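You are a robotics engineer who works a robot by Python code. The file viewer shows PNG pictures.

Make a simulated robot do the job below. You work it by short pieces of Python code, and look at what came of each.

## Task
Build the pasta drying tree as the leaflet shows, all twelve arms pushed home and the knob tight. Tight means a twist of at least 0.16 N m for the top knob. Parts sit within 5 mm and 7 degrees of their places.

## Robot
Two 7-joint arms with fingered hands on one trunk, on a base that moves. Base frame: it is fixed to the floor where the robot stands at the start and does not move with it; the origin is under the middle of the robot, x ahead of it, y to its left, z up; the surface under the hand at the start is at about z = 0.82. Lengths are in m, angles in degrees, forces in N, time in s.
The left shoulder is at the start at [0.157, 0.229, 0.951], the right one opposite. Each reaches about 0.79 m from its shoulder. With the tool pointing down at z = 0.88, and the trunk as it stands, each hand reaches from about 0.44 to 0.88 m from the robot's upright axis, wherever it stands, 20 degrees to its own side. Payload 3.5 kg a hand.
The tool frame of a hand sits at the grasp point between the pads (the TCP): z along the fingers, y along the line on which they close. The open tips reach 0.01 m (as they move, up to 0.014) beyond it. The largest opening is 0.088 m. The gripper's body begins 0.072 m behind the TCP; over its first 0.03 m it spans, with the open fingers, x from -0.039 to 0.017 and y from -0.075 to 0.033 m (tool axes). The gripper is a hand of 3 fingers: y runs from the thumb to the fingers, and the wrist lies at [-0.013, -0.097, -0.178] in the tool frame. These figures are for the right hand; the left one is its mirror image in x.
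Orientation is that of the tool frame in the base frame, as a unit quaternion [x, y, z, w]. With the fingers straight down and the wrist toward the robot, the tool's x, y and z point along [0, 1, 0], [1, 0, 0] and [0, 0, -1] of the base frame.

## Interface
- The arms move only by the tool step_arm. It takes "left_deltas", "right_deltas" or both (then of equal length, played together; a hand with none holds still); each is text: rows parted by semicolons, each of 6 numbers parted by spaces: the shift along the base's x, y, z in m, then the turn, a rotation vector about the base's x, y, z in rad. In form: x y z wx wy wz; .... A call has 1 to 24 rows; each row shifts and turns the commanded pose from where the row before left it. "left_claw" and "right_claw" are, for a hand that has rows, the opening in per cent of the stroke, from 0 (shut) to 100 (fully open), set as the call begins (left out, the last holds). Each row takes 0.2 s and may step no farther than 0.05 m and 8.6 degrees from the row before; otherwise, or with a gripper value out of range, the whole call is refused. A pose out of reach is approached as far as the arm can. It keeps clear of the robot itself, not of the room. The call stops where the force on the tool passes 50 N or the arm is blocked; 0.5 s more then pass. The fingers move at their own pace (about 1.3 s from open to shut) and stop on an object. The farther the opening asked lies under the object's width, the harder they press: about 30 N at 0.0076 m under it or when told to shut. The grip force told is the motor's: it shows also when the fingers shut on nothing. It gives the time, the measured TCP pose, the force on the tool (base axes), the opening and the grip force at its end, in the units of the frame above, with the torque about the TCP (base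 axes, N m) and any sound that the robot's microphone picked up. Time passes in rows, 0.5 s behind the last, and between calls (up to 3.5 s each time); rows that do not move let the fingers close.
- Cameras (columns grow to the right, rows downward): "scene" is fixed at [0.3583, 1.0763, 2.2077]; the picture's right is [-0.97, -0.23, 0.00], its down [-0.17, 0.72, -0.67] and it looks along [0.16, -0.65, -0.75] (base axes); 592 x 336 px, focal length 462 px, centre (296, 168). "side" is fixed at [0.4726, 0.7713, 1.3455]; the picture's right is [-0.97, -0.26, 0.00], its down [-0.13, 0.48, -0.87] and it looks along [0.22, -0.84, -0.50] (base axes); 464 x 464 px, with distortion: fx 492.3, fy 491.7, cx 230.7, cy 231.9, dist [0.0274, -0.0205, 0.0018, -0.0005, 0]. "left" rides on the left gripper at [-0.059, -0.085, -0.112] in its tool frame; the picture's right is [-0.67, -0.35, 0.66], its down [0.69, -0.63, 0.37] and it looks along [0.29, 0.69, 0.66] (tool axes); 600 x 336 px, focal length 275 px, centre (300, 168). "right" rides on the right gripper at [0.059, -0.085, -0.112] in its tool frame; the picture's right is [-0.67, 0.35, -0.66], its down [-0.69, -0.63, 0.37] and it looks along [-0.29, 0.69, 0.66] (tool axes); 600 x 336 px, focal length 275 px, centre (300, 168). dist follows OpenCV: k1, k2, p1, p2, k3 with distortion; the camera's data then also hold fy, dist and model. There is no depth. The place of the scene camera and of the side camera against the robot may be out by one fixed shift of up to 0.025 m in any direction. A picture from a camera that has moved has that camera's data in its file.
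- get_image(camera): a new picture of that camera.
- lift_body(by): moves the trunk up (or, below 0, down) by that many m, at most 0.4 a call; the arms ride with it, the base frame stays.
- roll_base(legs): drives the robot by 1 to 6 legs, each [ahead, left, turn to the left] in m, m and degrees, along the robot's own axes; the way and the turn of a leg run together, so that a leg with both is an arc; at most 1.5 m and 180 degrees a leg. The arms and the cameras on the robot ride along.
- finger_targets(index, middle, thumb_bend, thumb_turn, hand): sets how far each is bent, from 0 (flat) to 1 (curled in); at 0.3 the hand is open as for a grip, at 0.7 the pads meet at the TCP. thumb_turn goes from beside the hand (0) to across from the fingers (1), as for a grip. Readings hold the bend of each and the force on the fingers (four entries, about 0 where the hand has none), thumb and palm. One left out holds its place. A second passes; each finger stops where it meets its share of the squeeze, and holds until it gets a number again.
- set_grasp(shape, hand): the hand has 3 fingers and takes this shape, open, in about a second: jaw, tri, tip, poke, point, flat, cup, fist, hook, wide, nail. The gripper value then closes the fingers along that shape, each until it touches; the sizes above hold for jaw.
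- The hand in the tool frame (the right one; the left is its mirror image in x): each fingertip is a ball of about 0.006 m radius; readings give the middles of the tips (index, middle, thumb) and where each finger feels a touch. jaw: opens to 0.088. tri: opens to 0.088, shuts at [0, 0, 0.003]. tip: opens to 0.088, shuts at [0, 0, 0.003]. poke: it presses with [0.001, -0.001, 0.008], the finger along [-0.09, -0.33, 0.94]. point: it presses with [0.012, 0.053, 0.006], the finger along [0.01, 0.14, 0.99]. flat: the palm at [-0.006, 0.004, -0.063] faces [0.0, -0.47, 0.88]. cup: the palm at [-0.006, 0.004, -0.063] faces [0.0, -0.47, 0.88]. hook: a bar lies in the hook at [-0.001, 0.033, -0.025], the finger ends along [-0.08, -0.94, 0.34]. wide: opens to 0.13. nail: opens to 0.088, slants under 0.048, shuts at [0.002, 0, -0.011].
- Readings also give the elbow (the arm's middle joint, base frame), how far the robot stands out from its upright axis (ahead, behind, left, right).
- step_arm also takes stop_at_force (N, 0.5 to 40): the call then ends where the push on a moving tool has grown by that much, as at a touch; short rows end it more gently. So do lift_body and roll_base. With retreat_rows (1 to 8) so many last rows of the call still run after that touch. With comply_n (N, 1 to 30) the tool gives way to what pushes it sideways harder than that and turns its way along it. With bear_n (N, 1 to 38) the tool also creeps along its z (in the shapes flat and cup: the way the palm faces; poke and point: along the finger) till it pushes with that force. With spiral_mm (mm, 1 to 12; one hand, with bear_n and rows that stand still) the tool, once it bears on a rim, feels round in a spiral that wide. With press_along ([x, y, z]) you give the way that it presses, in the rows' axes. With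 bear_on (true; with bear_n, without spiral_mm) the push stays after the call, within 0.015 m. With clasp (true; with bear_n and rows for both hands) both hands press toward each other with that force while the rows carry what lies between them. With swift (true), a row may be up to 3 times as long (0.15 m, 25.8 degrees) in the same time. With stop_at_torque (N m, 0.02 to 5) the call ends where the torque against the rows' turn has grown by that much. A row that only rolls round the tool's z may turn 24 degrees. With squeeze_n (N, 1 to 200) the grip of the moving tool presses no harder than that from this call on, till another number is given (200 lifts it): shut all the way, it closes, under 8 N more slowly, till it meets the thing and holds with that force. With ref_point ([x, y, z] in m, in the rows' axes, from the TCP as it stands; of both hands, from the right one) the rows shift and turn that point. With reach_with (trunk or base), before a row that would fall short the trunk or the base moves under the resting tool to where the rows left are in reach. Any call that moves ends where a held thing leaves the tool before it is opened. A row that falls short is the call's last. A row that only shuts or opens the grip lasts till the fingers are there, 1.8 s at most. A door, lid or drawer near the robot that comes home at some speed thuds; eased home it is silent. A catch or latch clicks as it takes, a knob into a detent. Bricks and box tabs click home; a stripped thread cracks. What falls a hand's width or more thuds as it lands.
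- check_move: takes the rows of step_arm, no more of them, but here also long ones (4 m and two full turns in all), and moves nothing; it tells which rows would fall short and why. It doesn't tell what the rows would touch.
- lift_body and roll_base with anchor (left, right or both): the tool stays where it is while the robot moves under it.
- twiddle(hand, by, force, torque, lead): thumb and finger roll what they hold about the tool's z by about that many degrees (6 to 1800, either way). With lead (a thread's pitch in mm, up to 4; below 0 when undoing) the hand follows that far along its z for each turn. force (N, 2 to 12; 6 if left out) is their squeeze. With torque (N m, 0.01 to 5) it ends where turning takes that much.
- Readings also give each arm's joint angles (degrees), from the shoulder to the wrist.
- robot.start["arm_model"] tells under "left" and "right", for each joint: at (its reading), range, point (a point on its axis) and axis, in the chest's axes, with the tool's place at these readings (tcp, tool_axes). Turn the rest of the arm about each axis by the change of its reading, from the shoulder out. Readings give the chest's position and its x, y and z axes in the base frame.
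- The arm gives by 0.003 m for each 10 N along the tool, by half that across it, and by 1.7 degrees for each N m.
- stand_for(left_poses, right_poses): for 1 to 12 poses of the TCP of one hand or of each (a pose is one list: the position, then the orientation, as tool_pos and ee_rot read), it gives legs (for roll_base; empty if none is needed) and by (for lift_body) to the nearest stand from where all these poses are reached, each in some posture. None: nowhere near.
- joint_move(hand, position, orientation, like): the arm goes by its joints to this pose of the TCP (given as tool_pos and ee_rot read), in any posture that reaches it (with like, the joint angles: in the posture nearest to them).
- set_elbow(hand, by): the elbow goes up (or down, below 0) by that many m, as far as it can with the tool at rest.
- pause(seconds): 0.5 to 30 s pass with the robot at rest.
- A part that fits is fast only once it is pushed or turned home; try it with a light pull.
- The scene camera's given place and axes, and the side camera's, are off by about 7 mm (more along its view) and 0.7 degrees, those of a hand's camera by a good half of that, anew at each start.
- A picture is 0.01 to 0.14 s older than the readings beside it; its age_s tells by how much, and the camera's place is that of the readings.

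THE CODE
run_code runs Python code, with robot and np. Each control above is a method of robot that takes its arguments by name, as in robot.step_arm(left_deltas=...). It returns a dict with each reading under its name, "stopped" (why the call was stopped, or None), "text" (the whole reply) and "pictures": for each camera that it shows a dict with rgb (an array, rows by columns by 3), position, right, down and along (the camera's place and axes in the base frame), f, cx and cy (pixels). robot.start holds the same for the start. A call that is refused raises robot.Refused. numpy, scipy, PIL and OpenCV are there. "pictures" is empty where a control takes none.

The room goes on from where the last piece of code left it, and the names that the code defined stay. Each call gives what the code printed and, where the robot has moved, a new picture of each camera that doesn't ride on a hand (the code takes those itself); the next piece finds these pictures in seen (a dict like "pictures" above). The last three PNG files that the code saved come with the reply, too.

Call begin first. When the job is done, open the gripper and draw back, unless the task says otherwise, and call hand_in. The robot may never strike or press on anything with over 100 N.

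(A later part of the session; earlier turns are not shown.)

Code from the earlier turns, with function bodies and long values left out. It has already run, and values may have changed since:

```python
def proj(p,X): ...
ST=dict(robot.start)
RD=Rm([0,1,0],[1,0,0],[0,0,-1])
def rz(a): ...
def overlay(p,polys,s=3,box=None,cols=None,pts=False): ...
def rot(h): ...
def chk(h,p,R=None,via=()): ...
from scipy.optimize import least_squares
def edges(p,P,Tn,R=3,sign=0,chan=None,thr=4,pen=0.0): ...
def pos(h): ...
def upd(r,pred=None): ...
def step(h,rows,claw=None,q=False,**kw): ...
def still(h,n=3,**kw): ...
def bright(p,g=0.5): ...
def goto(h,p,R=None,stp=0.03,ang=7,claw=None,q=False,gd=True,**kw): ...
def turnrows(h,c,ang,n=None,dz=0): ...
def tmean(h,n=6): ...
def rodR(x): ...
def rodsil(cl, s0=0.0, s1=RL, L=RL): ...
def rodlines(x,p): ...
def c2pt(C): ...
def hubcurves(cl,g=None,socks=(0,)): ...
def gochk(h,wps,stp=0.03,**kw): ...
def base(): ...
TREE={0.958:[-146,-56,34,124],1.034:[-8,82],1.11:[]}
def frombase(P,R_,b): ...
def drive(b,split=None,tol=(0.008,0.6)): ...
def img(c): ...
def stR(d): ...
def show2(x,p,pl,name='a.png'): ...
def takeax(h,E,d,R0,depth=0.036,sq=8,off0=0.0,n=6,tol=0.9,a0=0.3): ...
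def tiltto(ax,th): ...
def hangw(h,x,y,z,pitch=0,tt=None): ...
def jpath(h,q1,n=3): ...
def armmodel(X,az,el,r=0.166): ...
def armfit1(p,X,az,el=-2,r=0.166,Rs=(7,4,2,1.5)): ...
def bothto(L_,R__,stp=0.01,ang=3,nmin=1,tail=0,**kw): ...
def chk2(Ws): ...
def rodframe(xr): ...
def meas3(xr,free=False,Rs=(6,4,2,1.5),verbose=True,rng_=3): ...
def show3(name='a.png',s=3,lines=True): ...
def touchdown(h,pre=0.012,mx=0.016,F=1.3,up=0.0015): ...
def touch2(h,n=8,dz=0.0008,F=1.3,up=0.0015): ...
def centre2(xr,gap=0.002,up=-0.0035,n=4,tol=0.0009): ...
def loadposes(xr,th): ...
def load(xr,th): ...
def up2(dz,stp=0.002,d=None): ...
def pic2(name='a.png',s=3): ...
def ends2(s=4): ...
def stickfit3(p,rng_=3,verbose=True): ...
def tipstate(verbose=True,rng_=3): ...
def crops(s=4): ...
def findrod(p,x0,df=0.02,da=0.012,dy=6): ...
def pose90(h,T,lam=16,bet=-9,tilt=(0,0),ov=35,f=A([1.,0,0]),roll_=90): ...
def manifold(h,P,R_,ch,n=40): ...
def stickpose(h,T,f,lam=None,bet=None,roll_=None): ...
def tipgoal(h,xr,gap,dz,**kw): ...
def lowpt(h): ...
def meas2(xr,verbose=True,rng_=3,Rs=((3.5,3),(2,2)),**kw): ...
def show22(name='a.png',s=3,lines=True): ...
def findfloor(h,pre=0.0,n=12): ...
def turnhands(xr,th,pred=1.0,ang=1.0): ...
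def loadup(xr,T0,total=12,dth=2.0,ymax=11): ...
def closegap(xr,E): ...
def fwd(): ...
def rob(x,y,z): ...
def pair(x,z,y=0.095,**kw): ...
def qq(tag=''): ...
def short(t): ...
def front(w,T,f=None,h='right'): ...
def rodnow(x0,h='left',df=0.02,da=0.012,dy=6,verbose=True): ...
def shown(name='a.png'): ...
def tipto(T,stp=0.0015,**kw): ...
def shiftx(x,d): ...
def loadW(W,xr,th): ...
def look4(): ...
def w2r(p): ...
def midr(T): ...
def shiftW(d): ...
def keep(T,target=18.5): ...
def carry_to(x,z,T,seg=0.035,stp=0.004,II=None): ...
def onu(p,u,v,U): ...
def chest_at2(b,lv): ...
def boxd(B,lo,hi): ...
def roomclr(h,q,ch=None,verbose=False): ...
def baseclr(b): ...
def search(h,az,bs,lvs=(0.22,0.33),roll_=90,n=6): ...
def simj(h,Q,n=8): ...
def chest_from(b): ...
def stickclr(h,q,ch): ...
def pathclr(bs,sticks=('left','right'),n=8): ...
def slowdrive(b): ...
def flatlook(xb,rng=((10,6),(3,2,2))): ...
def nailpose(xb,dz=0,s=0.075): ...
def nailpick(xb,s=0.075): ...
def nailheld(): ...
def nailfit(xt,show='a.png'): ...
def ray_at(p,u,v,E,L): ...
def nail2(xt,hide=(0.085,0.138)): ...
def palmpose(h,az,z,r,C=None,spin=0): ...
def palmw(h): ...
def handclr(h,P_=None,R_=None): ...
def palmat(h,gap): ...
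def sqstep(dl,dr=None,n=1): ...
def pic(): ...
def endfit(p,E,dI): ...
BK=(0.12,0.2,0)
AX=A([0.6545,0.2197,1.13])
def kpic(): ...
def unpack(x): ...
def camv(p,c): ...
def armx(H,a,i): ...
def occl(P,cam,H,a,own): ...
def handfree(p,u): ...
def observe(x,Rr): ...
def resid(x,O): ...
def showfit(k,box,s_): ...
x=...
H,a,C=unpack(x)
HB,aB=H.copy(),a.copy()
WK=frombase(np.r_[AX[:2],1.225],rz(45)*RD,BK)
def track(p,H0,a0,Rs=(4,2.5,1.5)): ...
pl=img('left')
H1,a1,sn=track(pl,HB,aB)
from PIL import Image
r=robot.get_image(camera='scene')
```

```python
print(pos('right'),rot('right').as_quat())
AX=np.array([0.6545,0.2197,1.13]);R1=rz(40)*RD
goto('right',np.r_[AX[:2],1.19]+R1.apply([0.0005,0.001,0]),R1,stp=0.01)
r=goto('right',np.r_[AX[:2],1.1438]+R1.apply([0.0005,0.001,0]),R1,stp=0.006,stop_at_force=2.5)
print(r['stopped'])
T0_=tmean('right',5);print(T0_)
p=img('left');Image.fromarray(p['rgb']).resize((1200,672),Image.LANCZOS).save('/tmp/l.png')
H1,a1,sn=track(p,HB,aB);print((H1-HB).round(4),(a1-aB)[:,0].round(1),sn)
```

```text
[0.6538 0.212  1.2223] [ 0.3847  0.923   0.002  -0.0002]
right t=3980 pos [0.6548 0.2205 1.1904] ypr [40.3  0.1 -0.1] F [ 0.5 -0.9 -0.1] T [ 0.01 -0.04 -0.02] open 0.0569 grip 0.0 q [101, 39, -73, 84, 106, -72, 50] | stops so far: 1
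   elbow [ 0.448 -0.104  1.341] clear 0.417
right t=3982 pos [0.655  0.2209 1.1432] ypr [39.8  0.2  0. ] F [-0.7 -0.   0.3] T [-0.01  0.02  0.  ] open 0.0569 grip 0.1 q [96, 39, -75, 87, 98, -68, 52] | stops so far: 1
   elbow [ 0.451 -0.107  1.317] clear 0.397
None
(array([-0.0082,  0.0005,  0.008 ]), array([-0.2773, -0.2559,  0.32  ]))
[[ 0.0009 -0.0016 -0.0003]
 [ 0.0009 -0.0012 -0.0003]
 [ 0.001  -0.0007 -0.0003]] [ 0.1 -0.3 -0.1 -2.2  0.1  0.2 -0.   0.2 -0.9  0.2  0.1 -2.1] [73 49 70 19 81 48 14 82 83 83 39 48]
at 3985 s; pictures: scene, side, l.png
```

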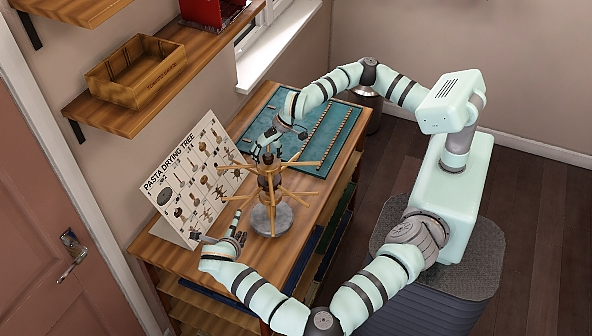

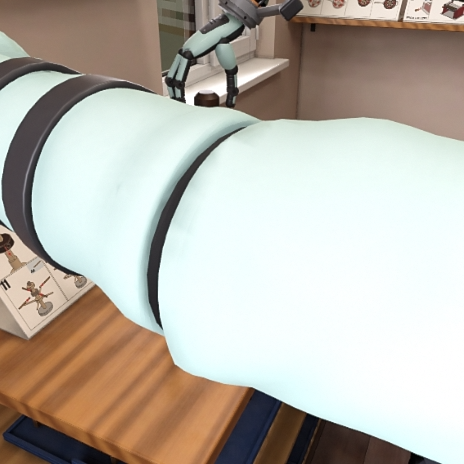

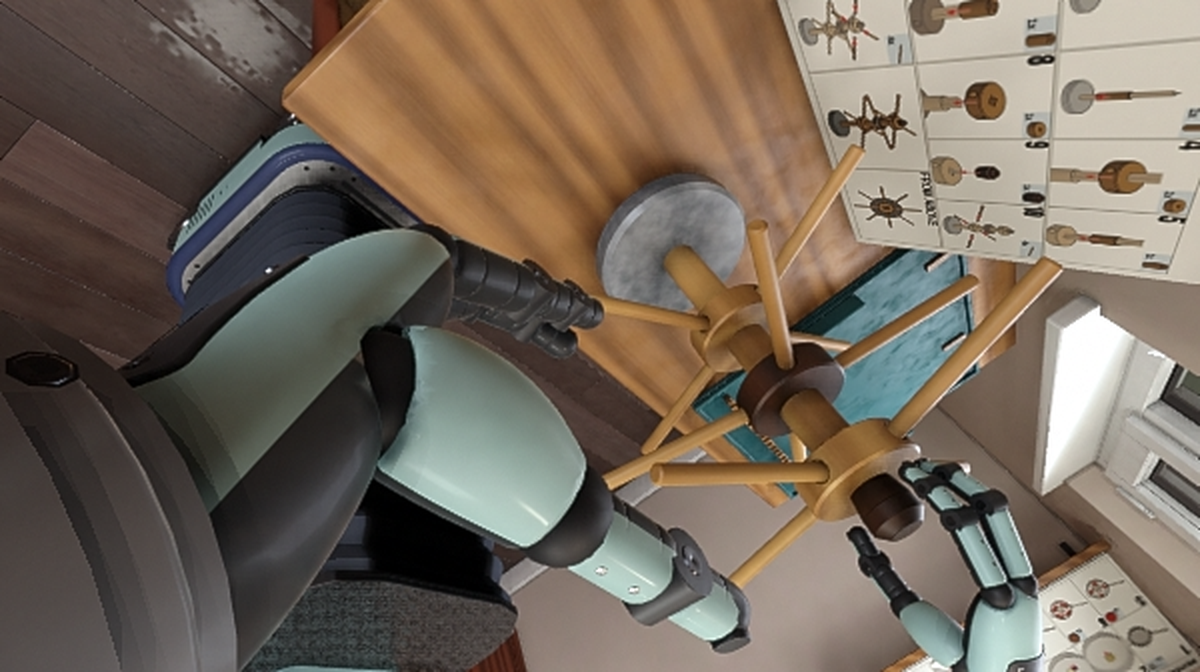

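```python
r=still('right',8,claw=0,squeeze_n=6)
r=still('right',3,claw=0,squeeze_n=16)
T1_=tmean('right',5);print('T',(T1_[0]-T0_[0]).round(3),'F',(T1_[1]-T0_[1]).round(2))
def rep(tag):
    T=tmean('right',4);p=img('left');H1,a1,sn=track(p,HB,aB);d=(a1-aB)[:,0]
    tz=(T[0]-T0_[0])[2]
    print(tag,'Tz %.3f'%tz,'F',(T[1]-T0_[1]).round(1),'tree %.2f'%np.median(d[[0,1,2,4,5,7,9]]),d[[0,1,2,4,5,7,8,9]].round(1),'top',(H1-HB)[2].round(4));return tz
rep('grip');tot=0
for i in range(8):
    step('right',turnrows('right',AX,1,n=2),q=True);tot+=1
    tz=rep('ccw %d'%tot)
    if tz<-0.05: break
```

```text
right t=3988 pos [0.6551 0.221  1.1427] ypr [39.9  0.1 -0.1] F [ 0.4  0.2 -0.2] T [0.   0.   0.01] open 0.0267 grip 5.6 q [96, 39, -75, 87, 98, -68, 52] | stops so far: 1
right t=3989 pos [0.6552 0.221  1.1424] ypr [39.8  0.2  0. ] F [ 0.5  0.2 -0.7] T [-0.05 -0.02  0.01] open 0.0252 grip 15.9 q [96, 39, -75, 87, 98, -68, 52] | stops so far: 1
T [ 0.007 -0.007  0.048] F [0.44 0.37 0.02]
grip Tz 0.040 F [ 0.4  0.7 -0.1] tree -0.46 [-0.3 -0.5 -1.  -0.3 -1.  -0.5 -2.3 -0.4] top [-0.0012 -0.0011  0.0006]
ccw 1 Tz 0.002 F [ 0.2  0.3 -0.5] tree -0.44 [-0.4 -0.4 -1.  -0.3 -0.9 -0.4 -2.4 -0.2] top [-0.0019 -0.0016  0.0001]
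ccw 2 Tz -0.015 F [ 0.3  0.2 -0.8] tree 0.04 [ 0.  -0.2 -0.7  0.3 -0.8  0.  -1.5  0.3] top [-0.002   0.0003  0.001 ]
ccw 3 Tz 0.005 F [ 0.6  0.3 -0.4] tree -0.00 [-0.2 -0.  -0.8  0.2 -0.4  0.1 -1.5  1. ] top [-0.0019 -0.0024 -0.0005]
ccw 4 Tz -0.013 F [ 0.6 -0.3 -0.3] tree 0.48 [ 0.4  0.5 -0.3  0.8  0.2  0.9 -0.8  1.6] top [-0.0003 -0.0023 -0.0004]
ccw 5 Tz -0.011 F [ 0.4  0.3 -0.1] tree 0.81 [ 0.8  0.9  0.3  1.4  0.7  1.4  0.3 -1.6] top [-0.0014 -0.0017  0.0004]
ccw 6 Tz -0.020 F [ 0.2 -0.  -0.1] tree 0.66 [ 0.7  1.4  0.7 -2.2  1.3  1.8  0.4 -1.5] top [-0.0039 -0.0015 -0.0001]
ccw 7 Tz -0.126 F [ 0.5  0.7 -0.5] tree 1.43 [ 1.3  2.   1.4 -1.8  1.9  2.3  1.  -1.7] top [-0.0028 -0.0009  0.0009]
at 4013 s; pictures: scene, side
```

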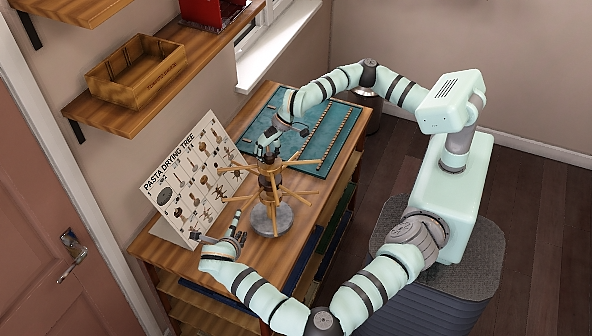

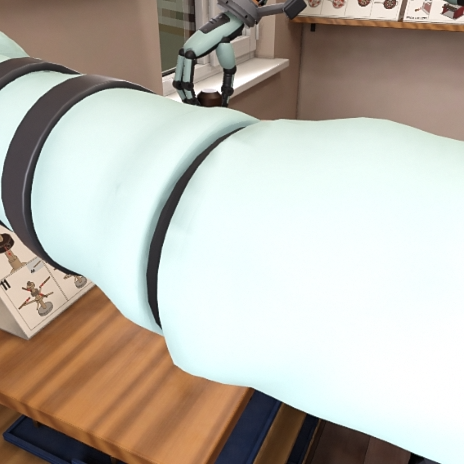

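```python
for i in range(20):
    r=step('right',turnrows('right',AX,-1,n=2),q=True);tot-=1
    tz=rep('pos %d'%tot)
    if 'crack' in r['text']: print(r['text']);break
    if tz>0.215: break
```

```text
pos 6 Tz -0.053 F [ 0.7  0.7 -0.2] tree 1.90 [ 1.7  2.4  1.9 -1.6  2.2  2.7  1.8 -1. ] top [-0.0025 -0.0008  0.0002]
pos 5 Tz -0.021 F [ 0.9 -0.1 -1.8] tree 1.76 [ 1.8  2.3  1.8 -1.8  2.4  2.8  1.9 -0.6] top [-0.0023 -0.0012 -0.0001]
pos 4 Tz -0.003 F [ 0.5  0.8 -1.2] tree 1.79 [ 1.7  2.3  1.8 -1.7  2.4  2.8  1.7 -0.4] top [-0.0018 -0.0009 -0.0001]
pos 3 Tz -0.005 F [ 0.3  0.3 -1.1] tree 1.46 [ 1.4  2.1  1.5 -1.8  2.   2.4  1.3 -1. ] top [-0.0024 -0.0007  0.    ]
pos 2 Tz 0.022 F [ 0.3  0.6 -1.3] tree 0.69 [ 0.7  1.1  0.7 -0.9  0.8  1.5  0.3 -1.9] top [-0.0031  0.      0.0012]
pos 1 Tz 0.042 F [ 0.6  0.3 -1.5] tree 0.60 [ 0.6  0.8  0.1  1.5  0.5  1.3  0.3 -1.7] top [-0.0022 -0.0018  0.001 ]
pos 0 Tz 0.095 F [ 0.6  0.1 -0.4] tree 0.28 [ 0.3  0.4 -0.3  1.2  0.1  1.   0.  -2. ] top [-0.002  -0.0019  0.0008]
pos -1 Tz 0.089 F [ 0.4  0.7 -0.3] tree 0.31 [ 0.2  0.3 -0.4  1.   0.1  0.8 -0.2  1.7] top [-0.0018 -0.0012 -0.0001]
pos -2 Tz 0.122 F [ 1.1  0.8 -0.2] tree 0.02 [-0.2  0.  -0.9  0.7 -0.2  0.4 -0.8  1.5] top [-0.002  -0.0019  0.0004]
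pos -3 Tz 0.147 F [ 0.5  0.2 -0.2] tree -0.15 [-0.1 -0.2 -1.   0.6 -0.6  0.1 -0.7  1. ] top [-0.0025 -0.0001  0.0012]
pos -4 Tz 0.162 F [ 0.8  0.5 -0.4] tree -0.41 [-0.4 -0.4 -1.2  0.5 -1.  -0.1 -1.   0.6] top [-0.0031  0.0013  0.0004]
pos -5 Tz 0.137 F [ 0.5  0.2 -0.5] tree -0.36 [-0.4 -0.4 -0.8  0.5 -0.7 -0.3 -1.   0.5] top [-0.0028  0.0017  0.0006]
pos -6 Tz 0.127 F [ 0.6  0.6 -0.7] tree -0.46 [-0.5 -0.6 -1.3  0.3 -1.2 -0.4 -1.4  0.3] top [-0.003   0.001   0.0011]
pos -7 Tz 0.124 F [ 0.5  0.1 -0.3] tree -0.33 [-0.2 -0.5 -0.9  0.4 -0.9 -0.3 -1.   0.4] top [-0.0029  0.0023  0.0002]
pos -8 Tz 0.195 F [ 0.8 -0.1  0.1] tree -0.70 [-0.6 -0.7 -1.   0.2 -1.2 -0.8 -1.3  0. ] top [-0.0038  0.0022  0.001 ]
pos -9 Tz 0.237 F [ 0.8  0.4 -0.7] tree -0.85 [-0.8 -0.9 -1.3  0.2 -1.4 -0.8 -1.6 -0.1] top [-0.0039  0.003   0.0007]
at 4057 s; pictures: scene, side
```

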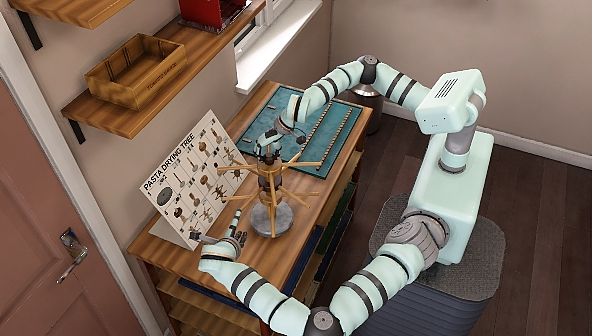

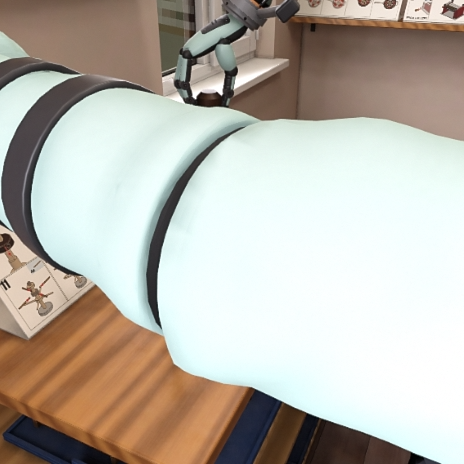

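```python
T=tmean('right',12);tz=(T[0]-T0_[0])[2];print('Tz',tz.round(3),(T[0]-T0_[0]).round(3),(T[1]-T0_[1]).round(2),pos('right'))
for i in range(4):
    if tz>0.235: break
    r=step('right',turnrows('right',AX,-1,n=2),q=True);tot-=1
    T=tmean('right',10);tz=(T[0]-T0_[0])[2];print(tot,'Tz',tz.round(3),(T[1]-T0_[1]).round(2),'crack' in r['text'])
print(r['text'])
```

```text
Tz 0.24 [0.005 0.007 0.24 ] [ 0.96 -0.23 -0.64] [0.6543 0.2204 1.1428]
clock: 4054.8
left_tool_pos: [0.6813, 0.3713, 1.164]
left_ee_rot: [0.004, 0.708, -0.707, -0.005]
left_wrist_force: [0.5, -0.8, 0.7]
left_wrist_torque: [0.01, -0.02, 0.0]
left_opening: 0.088
left_grasp_force: 0.1
left_shape: tri
left_bend: [0.3, 0.3, 0.3, 0.97]
left_finger forces: [0.1, 0.0, 0.0, 0.0, 0.0, 0.0]
left_fingertips: [[-0.0067, 0.049, 0.0017], [0.0082, 0.0495, 0.0035], [0.0005, -0.0502, 0.0011]]
left_joint angles: [50.2, 84.7, -44.4, 89.4, -62.4, 82.0, -96.4]
left_elbow: [0.3996, 0.6506, 1.2593]
right_tool_pos: [0.6835, 0.0948, 1.1427]
right_ee_rot: [0.57, 0.822, 0.0, 0.0]
right_wrist_force: [1.7, 0.1, -1.3]
right_wrist_torque: [-0.03, -0.01, 0.23]
right_opening: 0.0245
right_grasp_force: 15.6
right_shape: tri
right_bend: [0.61, 0.62, 0.55, 1.0]
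right_finger forces: [9.7, 8.6, 0.0, 0.1, 17.0, 0.1]
right_fingertips: [[0.0066, 0.0164, 0.0034], [-0.0057, 0.015, 0.0032], [-0.0009, -0.0245, 0.0014]]
right_touch: [[0.0061, 0.0131, 0.0025], [-0.0054, 0.0121, 0.0019], [0.0013, -0.0212, 0.0011]]
right_joint angles: [98.9, 38.8, -78.3, 89.0, 95.1, -70.7, 66.1]
right_elbow: [0.4221, -0.1851, 1.3273]
right joints allow a turn about the tool's z of: [110.0, -90.0]
trunk travel left (down, up): [-0.323, 0.131]
robot x, y, heading: [0.1529, 0.1718, -10.7]
stands out: [0.585, 0.258, 0.578, 0.361]
chest position: [0.14, 0.1768, 1.2476]
chest axes: [[0.9814, -0.185, -0.0503], [0.1852, 0.9827, -0.0013], [0.0497, -0.008, 0.9987]]
stops so far: 1
at 4063 s; pictures: scene, side
```

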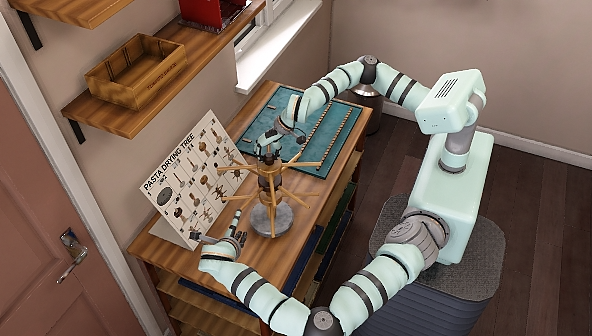

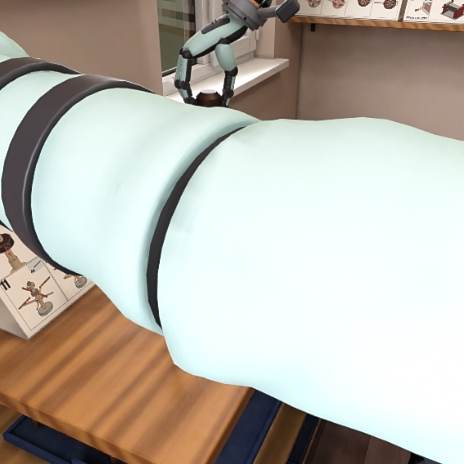

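```python
for i in range(12):
    r=step('right',turnrows('right',AX,1,n=2),q=True);tot+=1
    tz=rep('pos %d'%tot)
    if tz<0.005: break
```

```text
pos -8 Tz 0.139 F [ 0.6 -0.  -0.1] tree -0.93 [-0.6 -0.9 -1.2  0.  -1.4 -1.1 -1.3 -0.3] top [-0.003   0.0036  0.0005]
pos -7 Tz 0.037 F [ 0.9  0.2 -0.5] tree -0.72 [-0.5 -0.7 -1.2  0.1 -1.2 -0.8 -1.3  0.1] top [-0.0029  0.0026  0.0005]
pos -6 Tz -0.001 F [ 0.3 -0.3 -0.1] tree -0.64 [-0.2 -0.6 -0.9  0.4 -1.1 -0.7 -0.7  0.1] top [-0.0029  0.003   0.0009]
at 4071 s; pictures: scene, side
```

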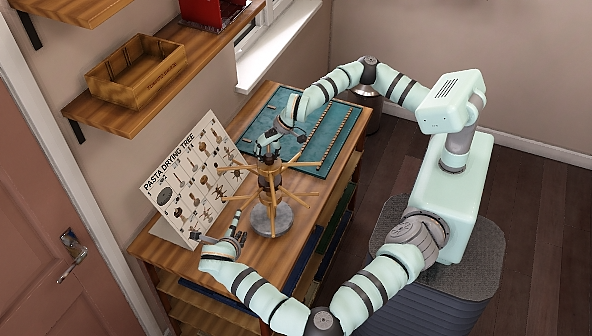

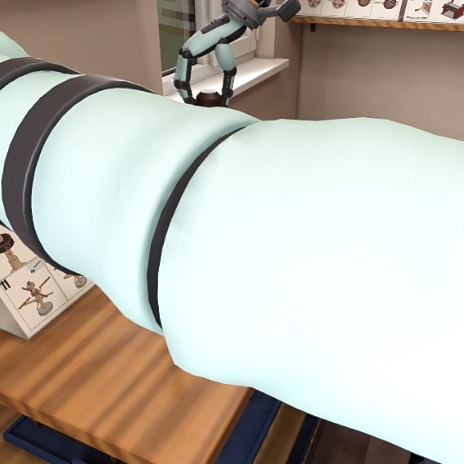

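```python
def rep2(tag):
    T=tmean('right',5);p=img('left');H1,a1,sn=track(p,HB,aB);d=(a1-aB)[:,0]
    tz=(T[0]-T0_[0])[2];tr=np.mean(d[[0,1,2,5,7]])
    print(tag,'Tz %.3f'%tz,'F',(T[1]-T0_[1]).round(1),'tree %.2f'%tr,d[[0,1,2,4,5,7,8,9]].round(1),'top',(H1-HB)[2].round(4));return tz,tr
for i in range(4):
    r=step('right',turnrows('right',AX,1,n=2),q=True);tot+=1
    tz,tr=rep2('pos %d'%tot)
    if tz<-0.03 or tr>0.3: break
```

```text
pos -5 Tz -0.014 F [-0.   0.1 -0.7] tree -0.38 [ 0.  -0.2 -0.8  0.8 -0.8 -0.1 -0.5  0.7] top [-0.0035  0.0029  0.0002]
pos -4 Tz -0.030 F [ 0.5  0.1 -1.1] tree 0.29 [ 0.3  0.6 -0.1 -2.2 -0.2  0.8  0.1 -2.2] top [-0.0043  0.0022  0.0007]
pos -3 Tz -0.014 F [ 0.2 -0.1 -0.1] tree 0.88 [ 0.8  1.1  0.6 -2.1  0.5  1.3  0.9 -1.8] top [-0.0036  0.0023  0.0005]
at 4081 s; pictures: scene, side
```

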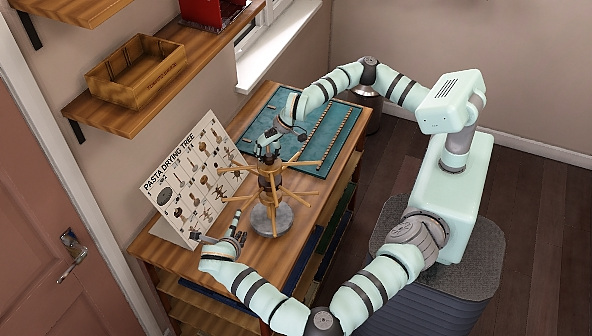

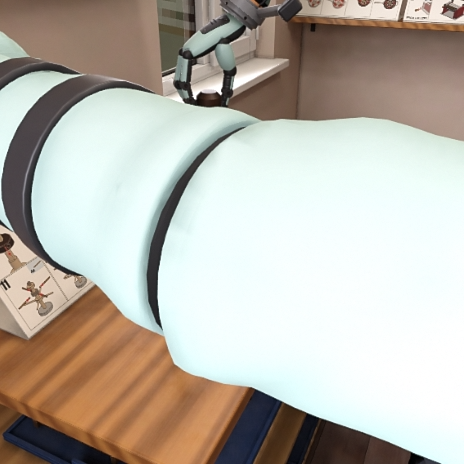

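```python
still('right',3,claw=0,squeeze_n=5)
rep2('light')
still('right',4,claw=62)
rep2('open')
rep2('open')
p=img('left');Image.fromarray(p['rgb']).resize((1200,672),Image.LANCZOS).save('/tmp/l.png')
```

```text
right t=4082 pos [0.655  0.2199 1.1435] ypr [36.3  0.   0. ] F [ 0.5 -0.5 -0.3] T [-0.02  0.01  0.02] open 0.0259 grip 5.7 q [97, 39, -76, 88, 97, -69, 58] | stops so far: 1
light Tz -0.006 F [ 0.5  0.  -0.1] tree 0.93 [ 0.9  1.2  0.5 -2.3  0.7  1.4  1.  -1.6] top [-0.0038  0.0016  0.0005]
right t=4086 pos [0.655  0.2199 1.1435] ypr [36.3  0.   0. ] F [-0.4  1.1  0.4] T [ 0.   -0.02 -0.02] open 0.0568 grip 0.1 q [97, 39, -76, 88, 97, -69, 58] | stops so far: 1
open Tz 0.008 F [ 0.4 -0.1 -0.3] tree 1.59 [ 1.5  1.5  1.2 -0.9  1.9  1.8  2.4 -1. ] top [-0.0011  0.001   0.0003]
open Tz -0.006 F [ 0.1 -0.2 -0.4] tree 1.94 [ 2.   1.9  1.4  2.5  2.2  2.2  2.9 -0.3] top [ 0.0009  0.     -0.0004]
at 4091 s; pictures: scene, side, l.png
```

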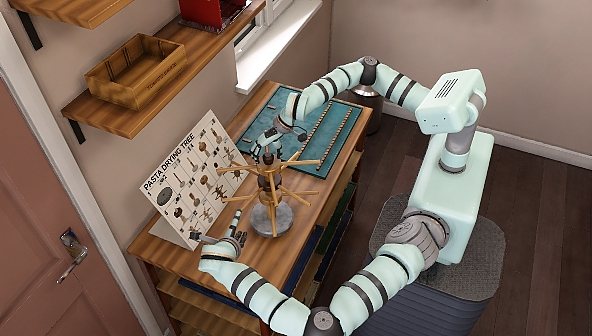

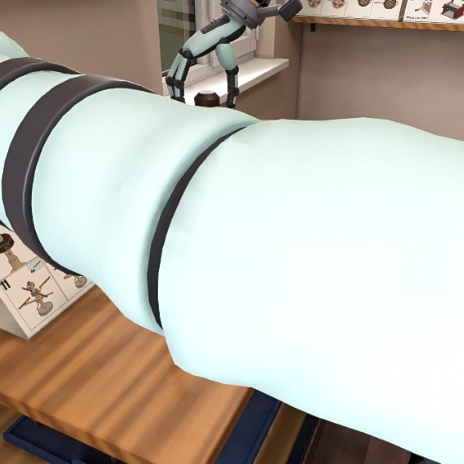

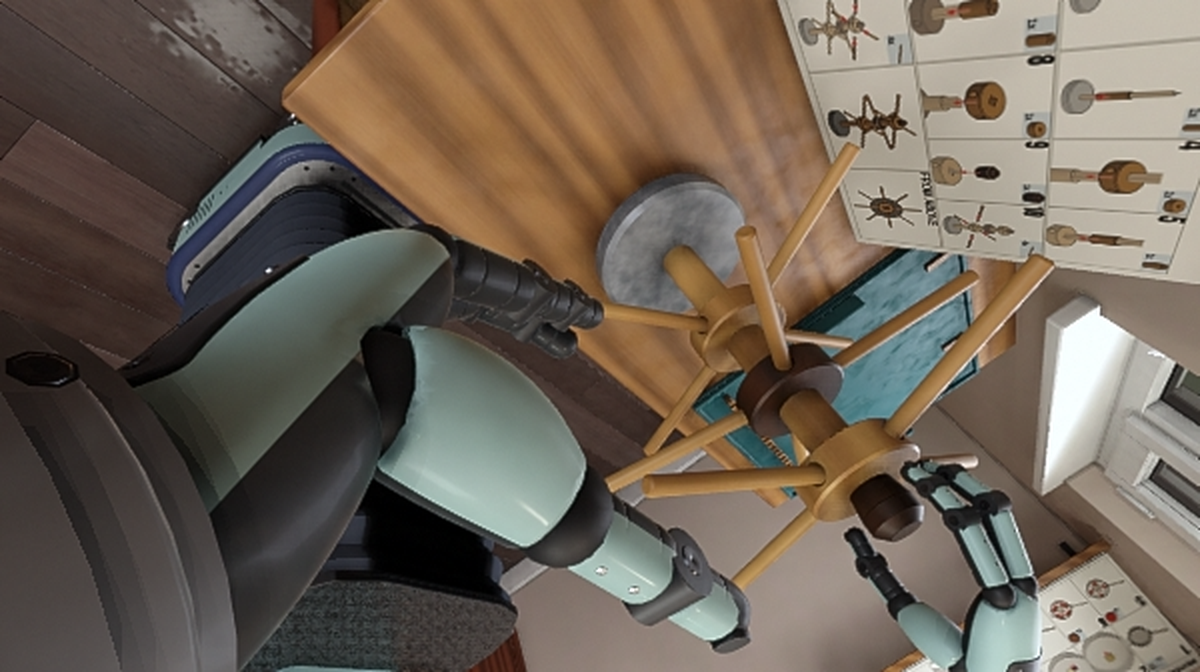

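```python
for i in range(4):
    upd(robot.pause(seconds=3));rep2('rest %d'%i)
```

```text
rest 0 Tz -0.004 F [-0.   0.2 -0.1] tree 1.77 [ 1.6  1.7  1.4 -0.2  2.2  2.   2.5 -0.7] top [-0.0003  0.0011 -0.0001]
rest 1 Tz -0.012 F [ 0.2 -0.2 -0.2] tree 1.59 [ 1.6  1.5  1.2  1.5  1.8  1.9  2.4 -0.9] top [-0.0004  0.0004  0.0002]
rest 2 Tz -0.008 F [ 0.2  0.4 -0.3] tree 1.77 [ 1.8  1.7  1.4  2.4  2.   2.   2.8 -0.8] top [0.     0.0003 0.0005]
rest 3 Tz -0.020 F [ 0.5  0.1 -0.1] tree 1.61 [ 1.7  1.6  1.2  2.3  1.8  1.8  2.5 -1. ] top [-0.0002  0.0001  0.0005]
at 4114 s; pictures: scene, side
```

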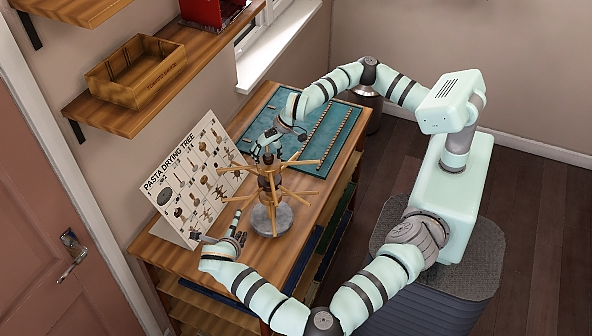

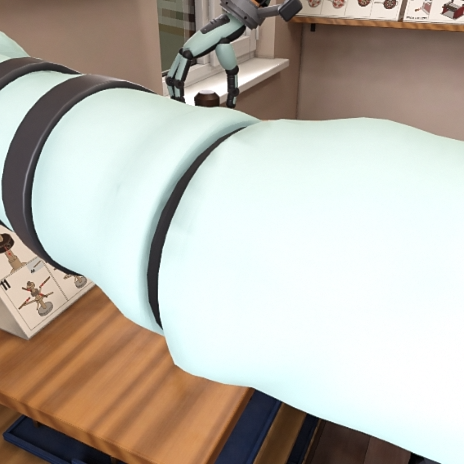

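```python
goto('right',pos('right')+np.array([0,0,0.04]),stp=0.008,stop_at_force=3)
goto('right',np.r_[pos('right')[:2],1.25],stp=0.015)
still('right',3,claw=100,squeeze_n=200)
rep2('lifted')
print(pos('left'),pos('right'))
```

```text
right t=4116 pos [0.6549 0.2199 1.1844] ypr [36.7 -0.3 -0.1] F [-0.1  0.3  0.1] T [-0.    0.01  0.  ] open 0.0568 grip 0.0 q [101, 39, -74, 86, 102, -72, 56] | stops so far: 1
   elbow [ 0.447 -0.103  1.344] clear 0.419
right t=4117 pos [0.6546 0.2205 1.2503] ypr [36.7 -0.2 -0. ] F [ 0.2 -0.2  0.3] T [0.01 0.02 0.03] open 0.0568 grip 0.1 q [107, 39, -71, 80, 111, -79, 53] | stops so far: 1
   elbow [ 0.438 -0.094  1.376] clear 0.441
right t=4122 pos [0.6549 0.2205 1.2502] ypr [36.7 -0.1 -0.2] F [ 0.4 -0.2  0.3] T [-0.01  0.01  0.  ] open 0.0807 grip 0.1 q [107, 39, -71, 80, 111, -79, 53] | stops so far: 1
lifted Tz 0.002 F [ 0.1  0.3 -0.5] tree 1.60 [ 1.6  1.5  1.1  1.4  1.9  1.9  2.3 -0.8] top [-0.0004  0.0005  0.0001]
[0.6016 0.4907 1.1638] [0.6549 0.2205 1.2502]
at 4127 s; pictures: scene, side
```

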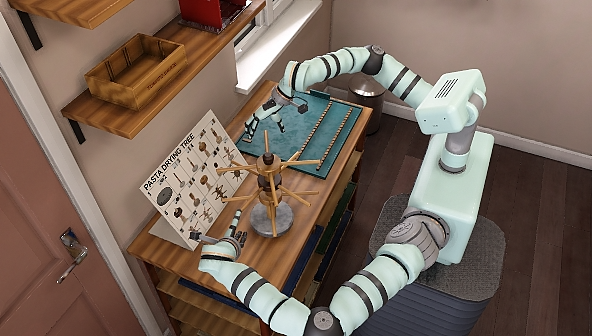

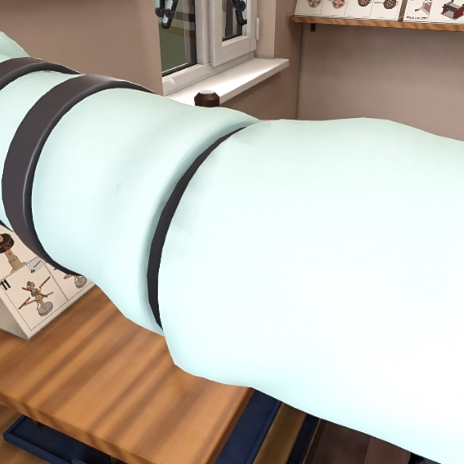

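```python
print(base())
pathclr([(0,0.205,0),(-0.33,0.21,0),(-0.33,-0.2,0)],sticks=())
```

```text
[0.1183 0.1972 0.    ]
(0, 0.205, 0) {'r_tree': 0.098, 'base': 0.112}
(-0.33, 0.21, 0) {}
(-0.33, -0.2, 0) {}
at 4127 s; pictures: none, as the robot has not moved
```

```python
drive((0,0.205,0));drive((-0.33,0.21,0));drive((-0.33,-0.2,0))
print(base(),pos('left'),pos('right'))
upd(robot.pause(seconds=3))
s=img('side');Image.fromarray(s['rgb']).resize((1160,1160),Image.LANCZOS).save('/tmp/s.png')
c=img('scene');Image.fromarray(c['rgb'][60:280,120:400]).resize((1120,880),Image.LANCZOS).save('/tmp/sc.png')
print(ST['left_opening'],ST['right_opening'])
```

```text
base [-0.002  0.21   0.1  ]  []
base [-0.328  0.203  0.3  ]  []
base [-0.328 -0.198 -0.1  ]  []
[-0.328  -0.1977 -0.1   ] [0.1534 0.0927 1.1639] [ 0.2076 -0.1774  1.251 ]
0.088 0.0807
at 4143 s; pictures: scene, side, s.png, sc.png
```

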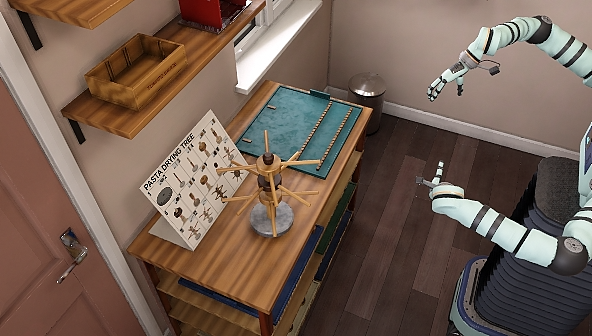

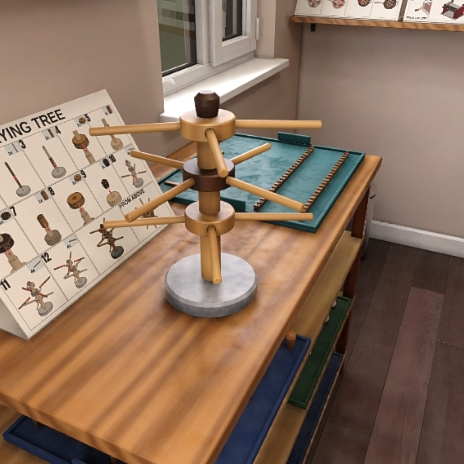

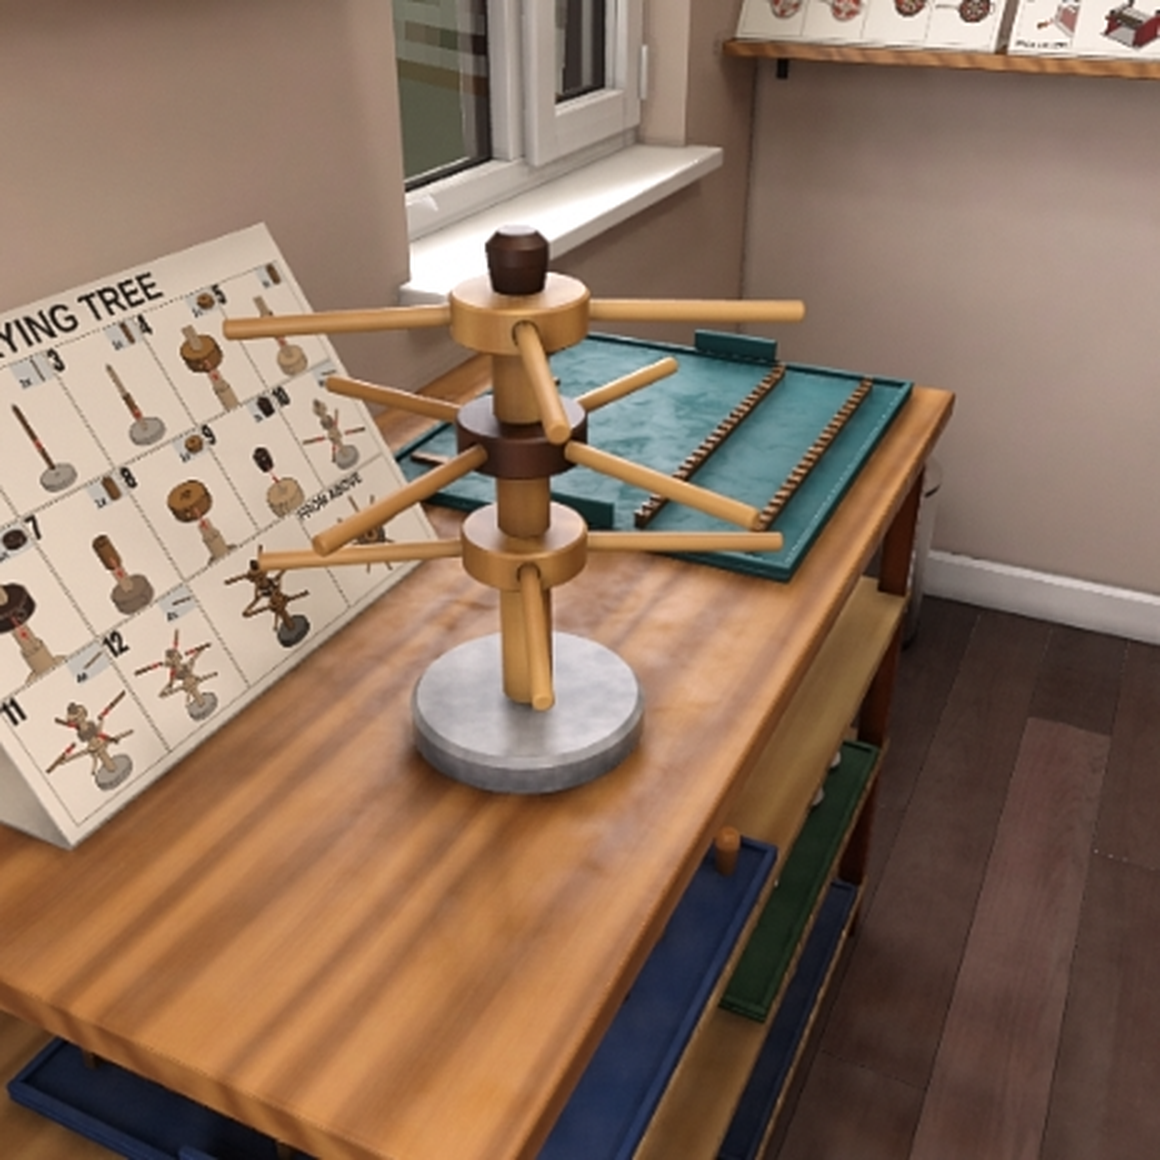

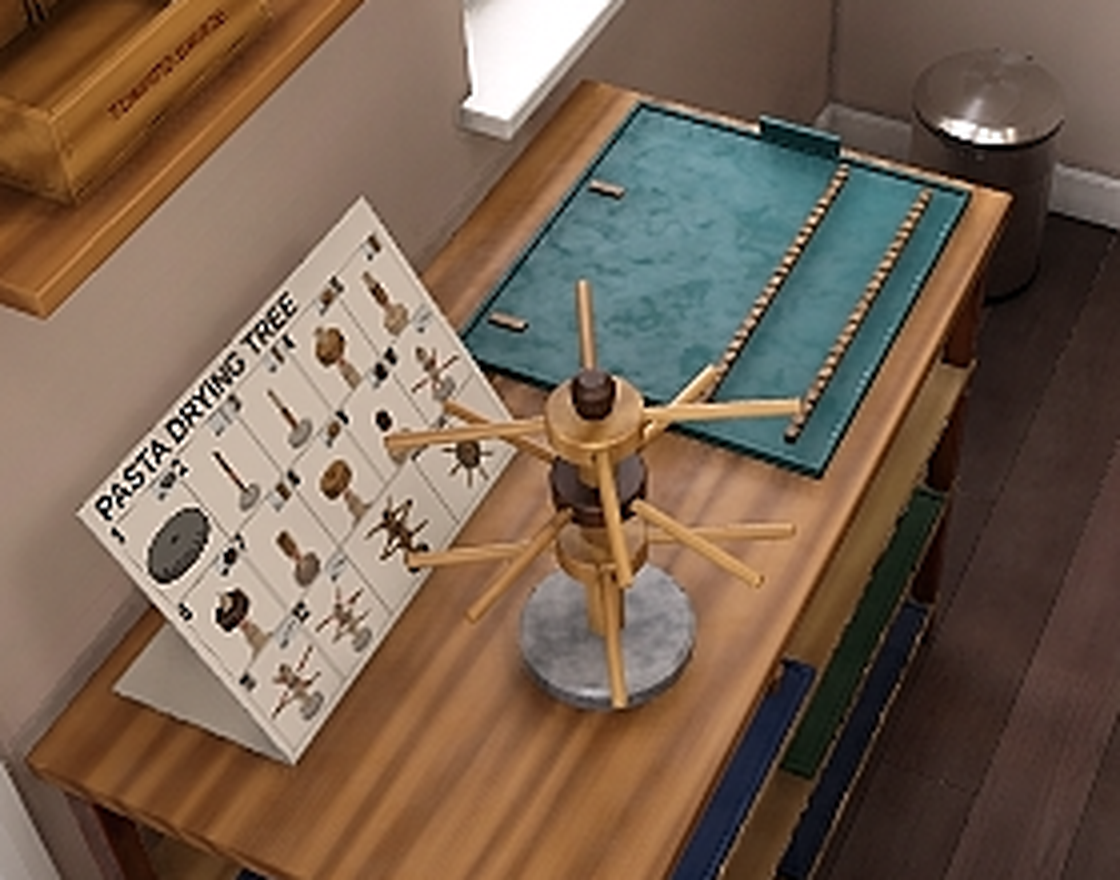

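Request:
hand_in()

```text
Handed in.
```

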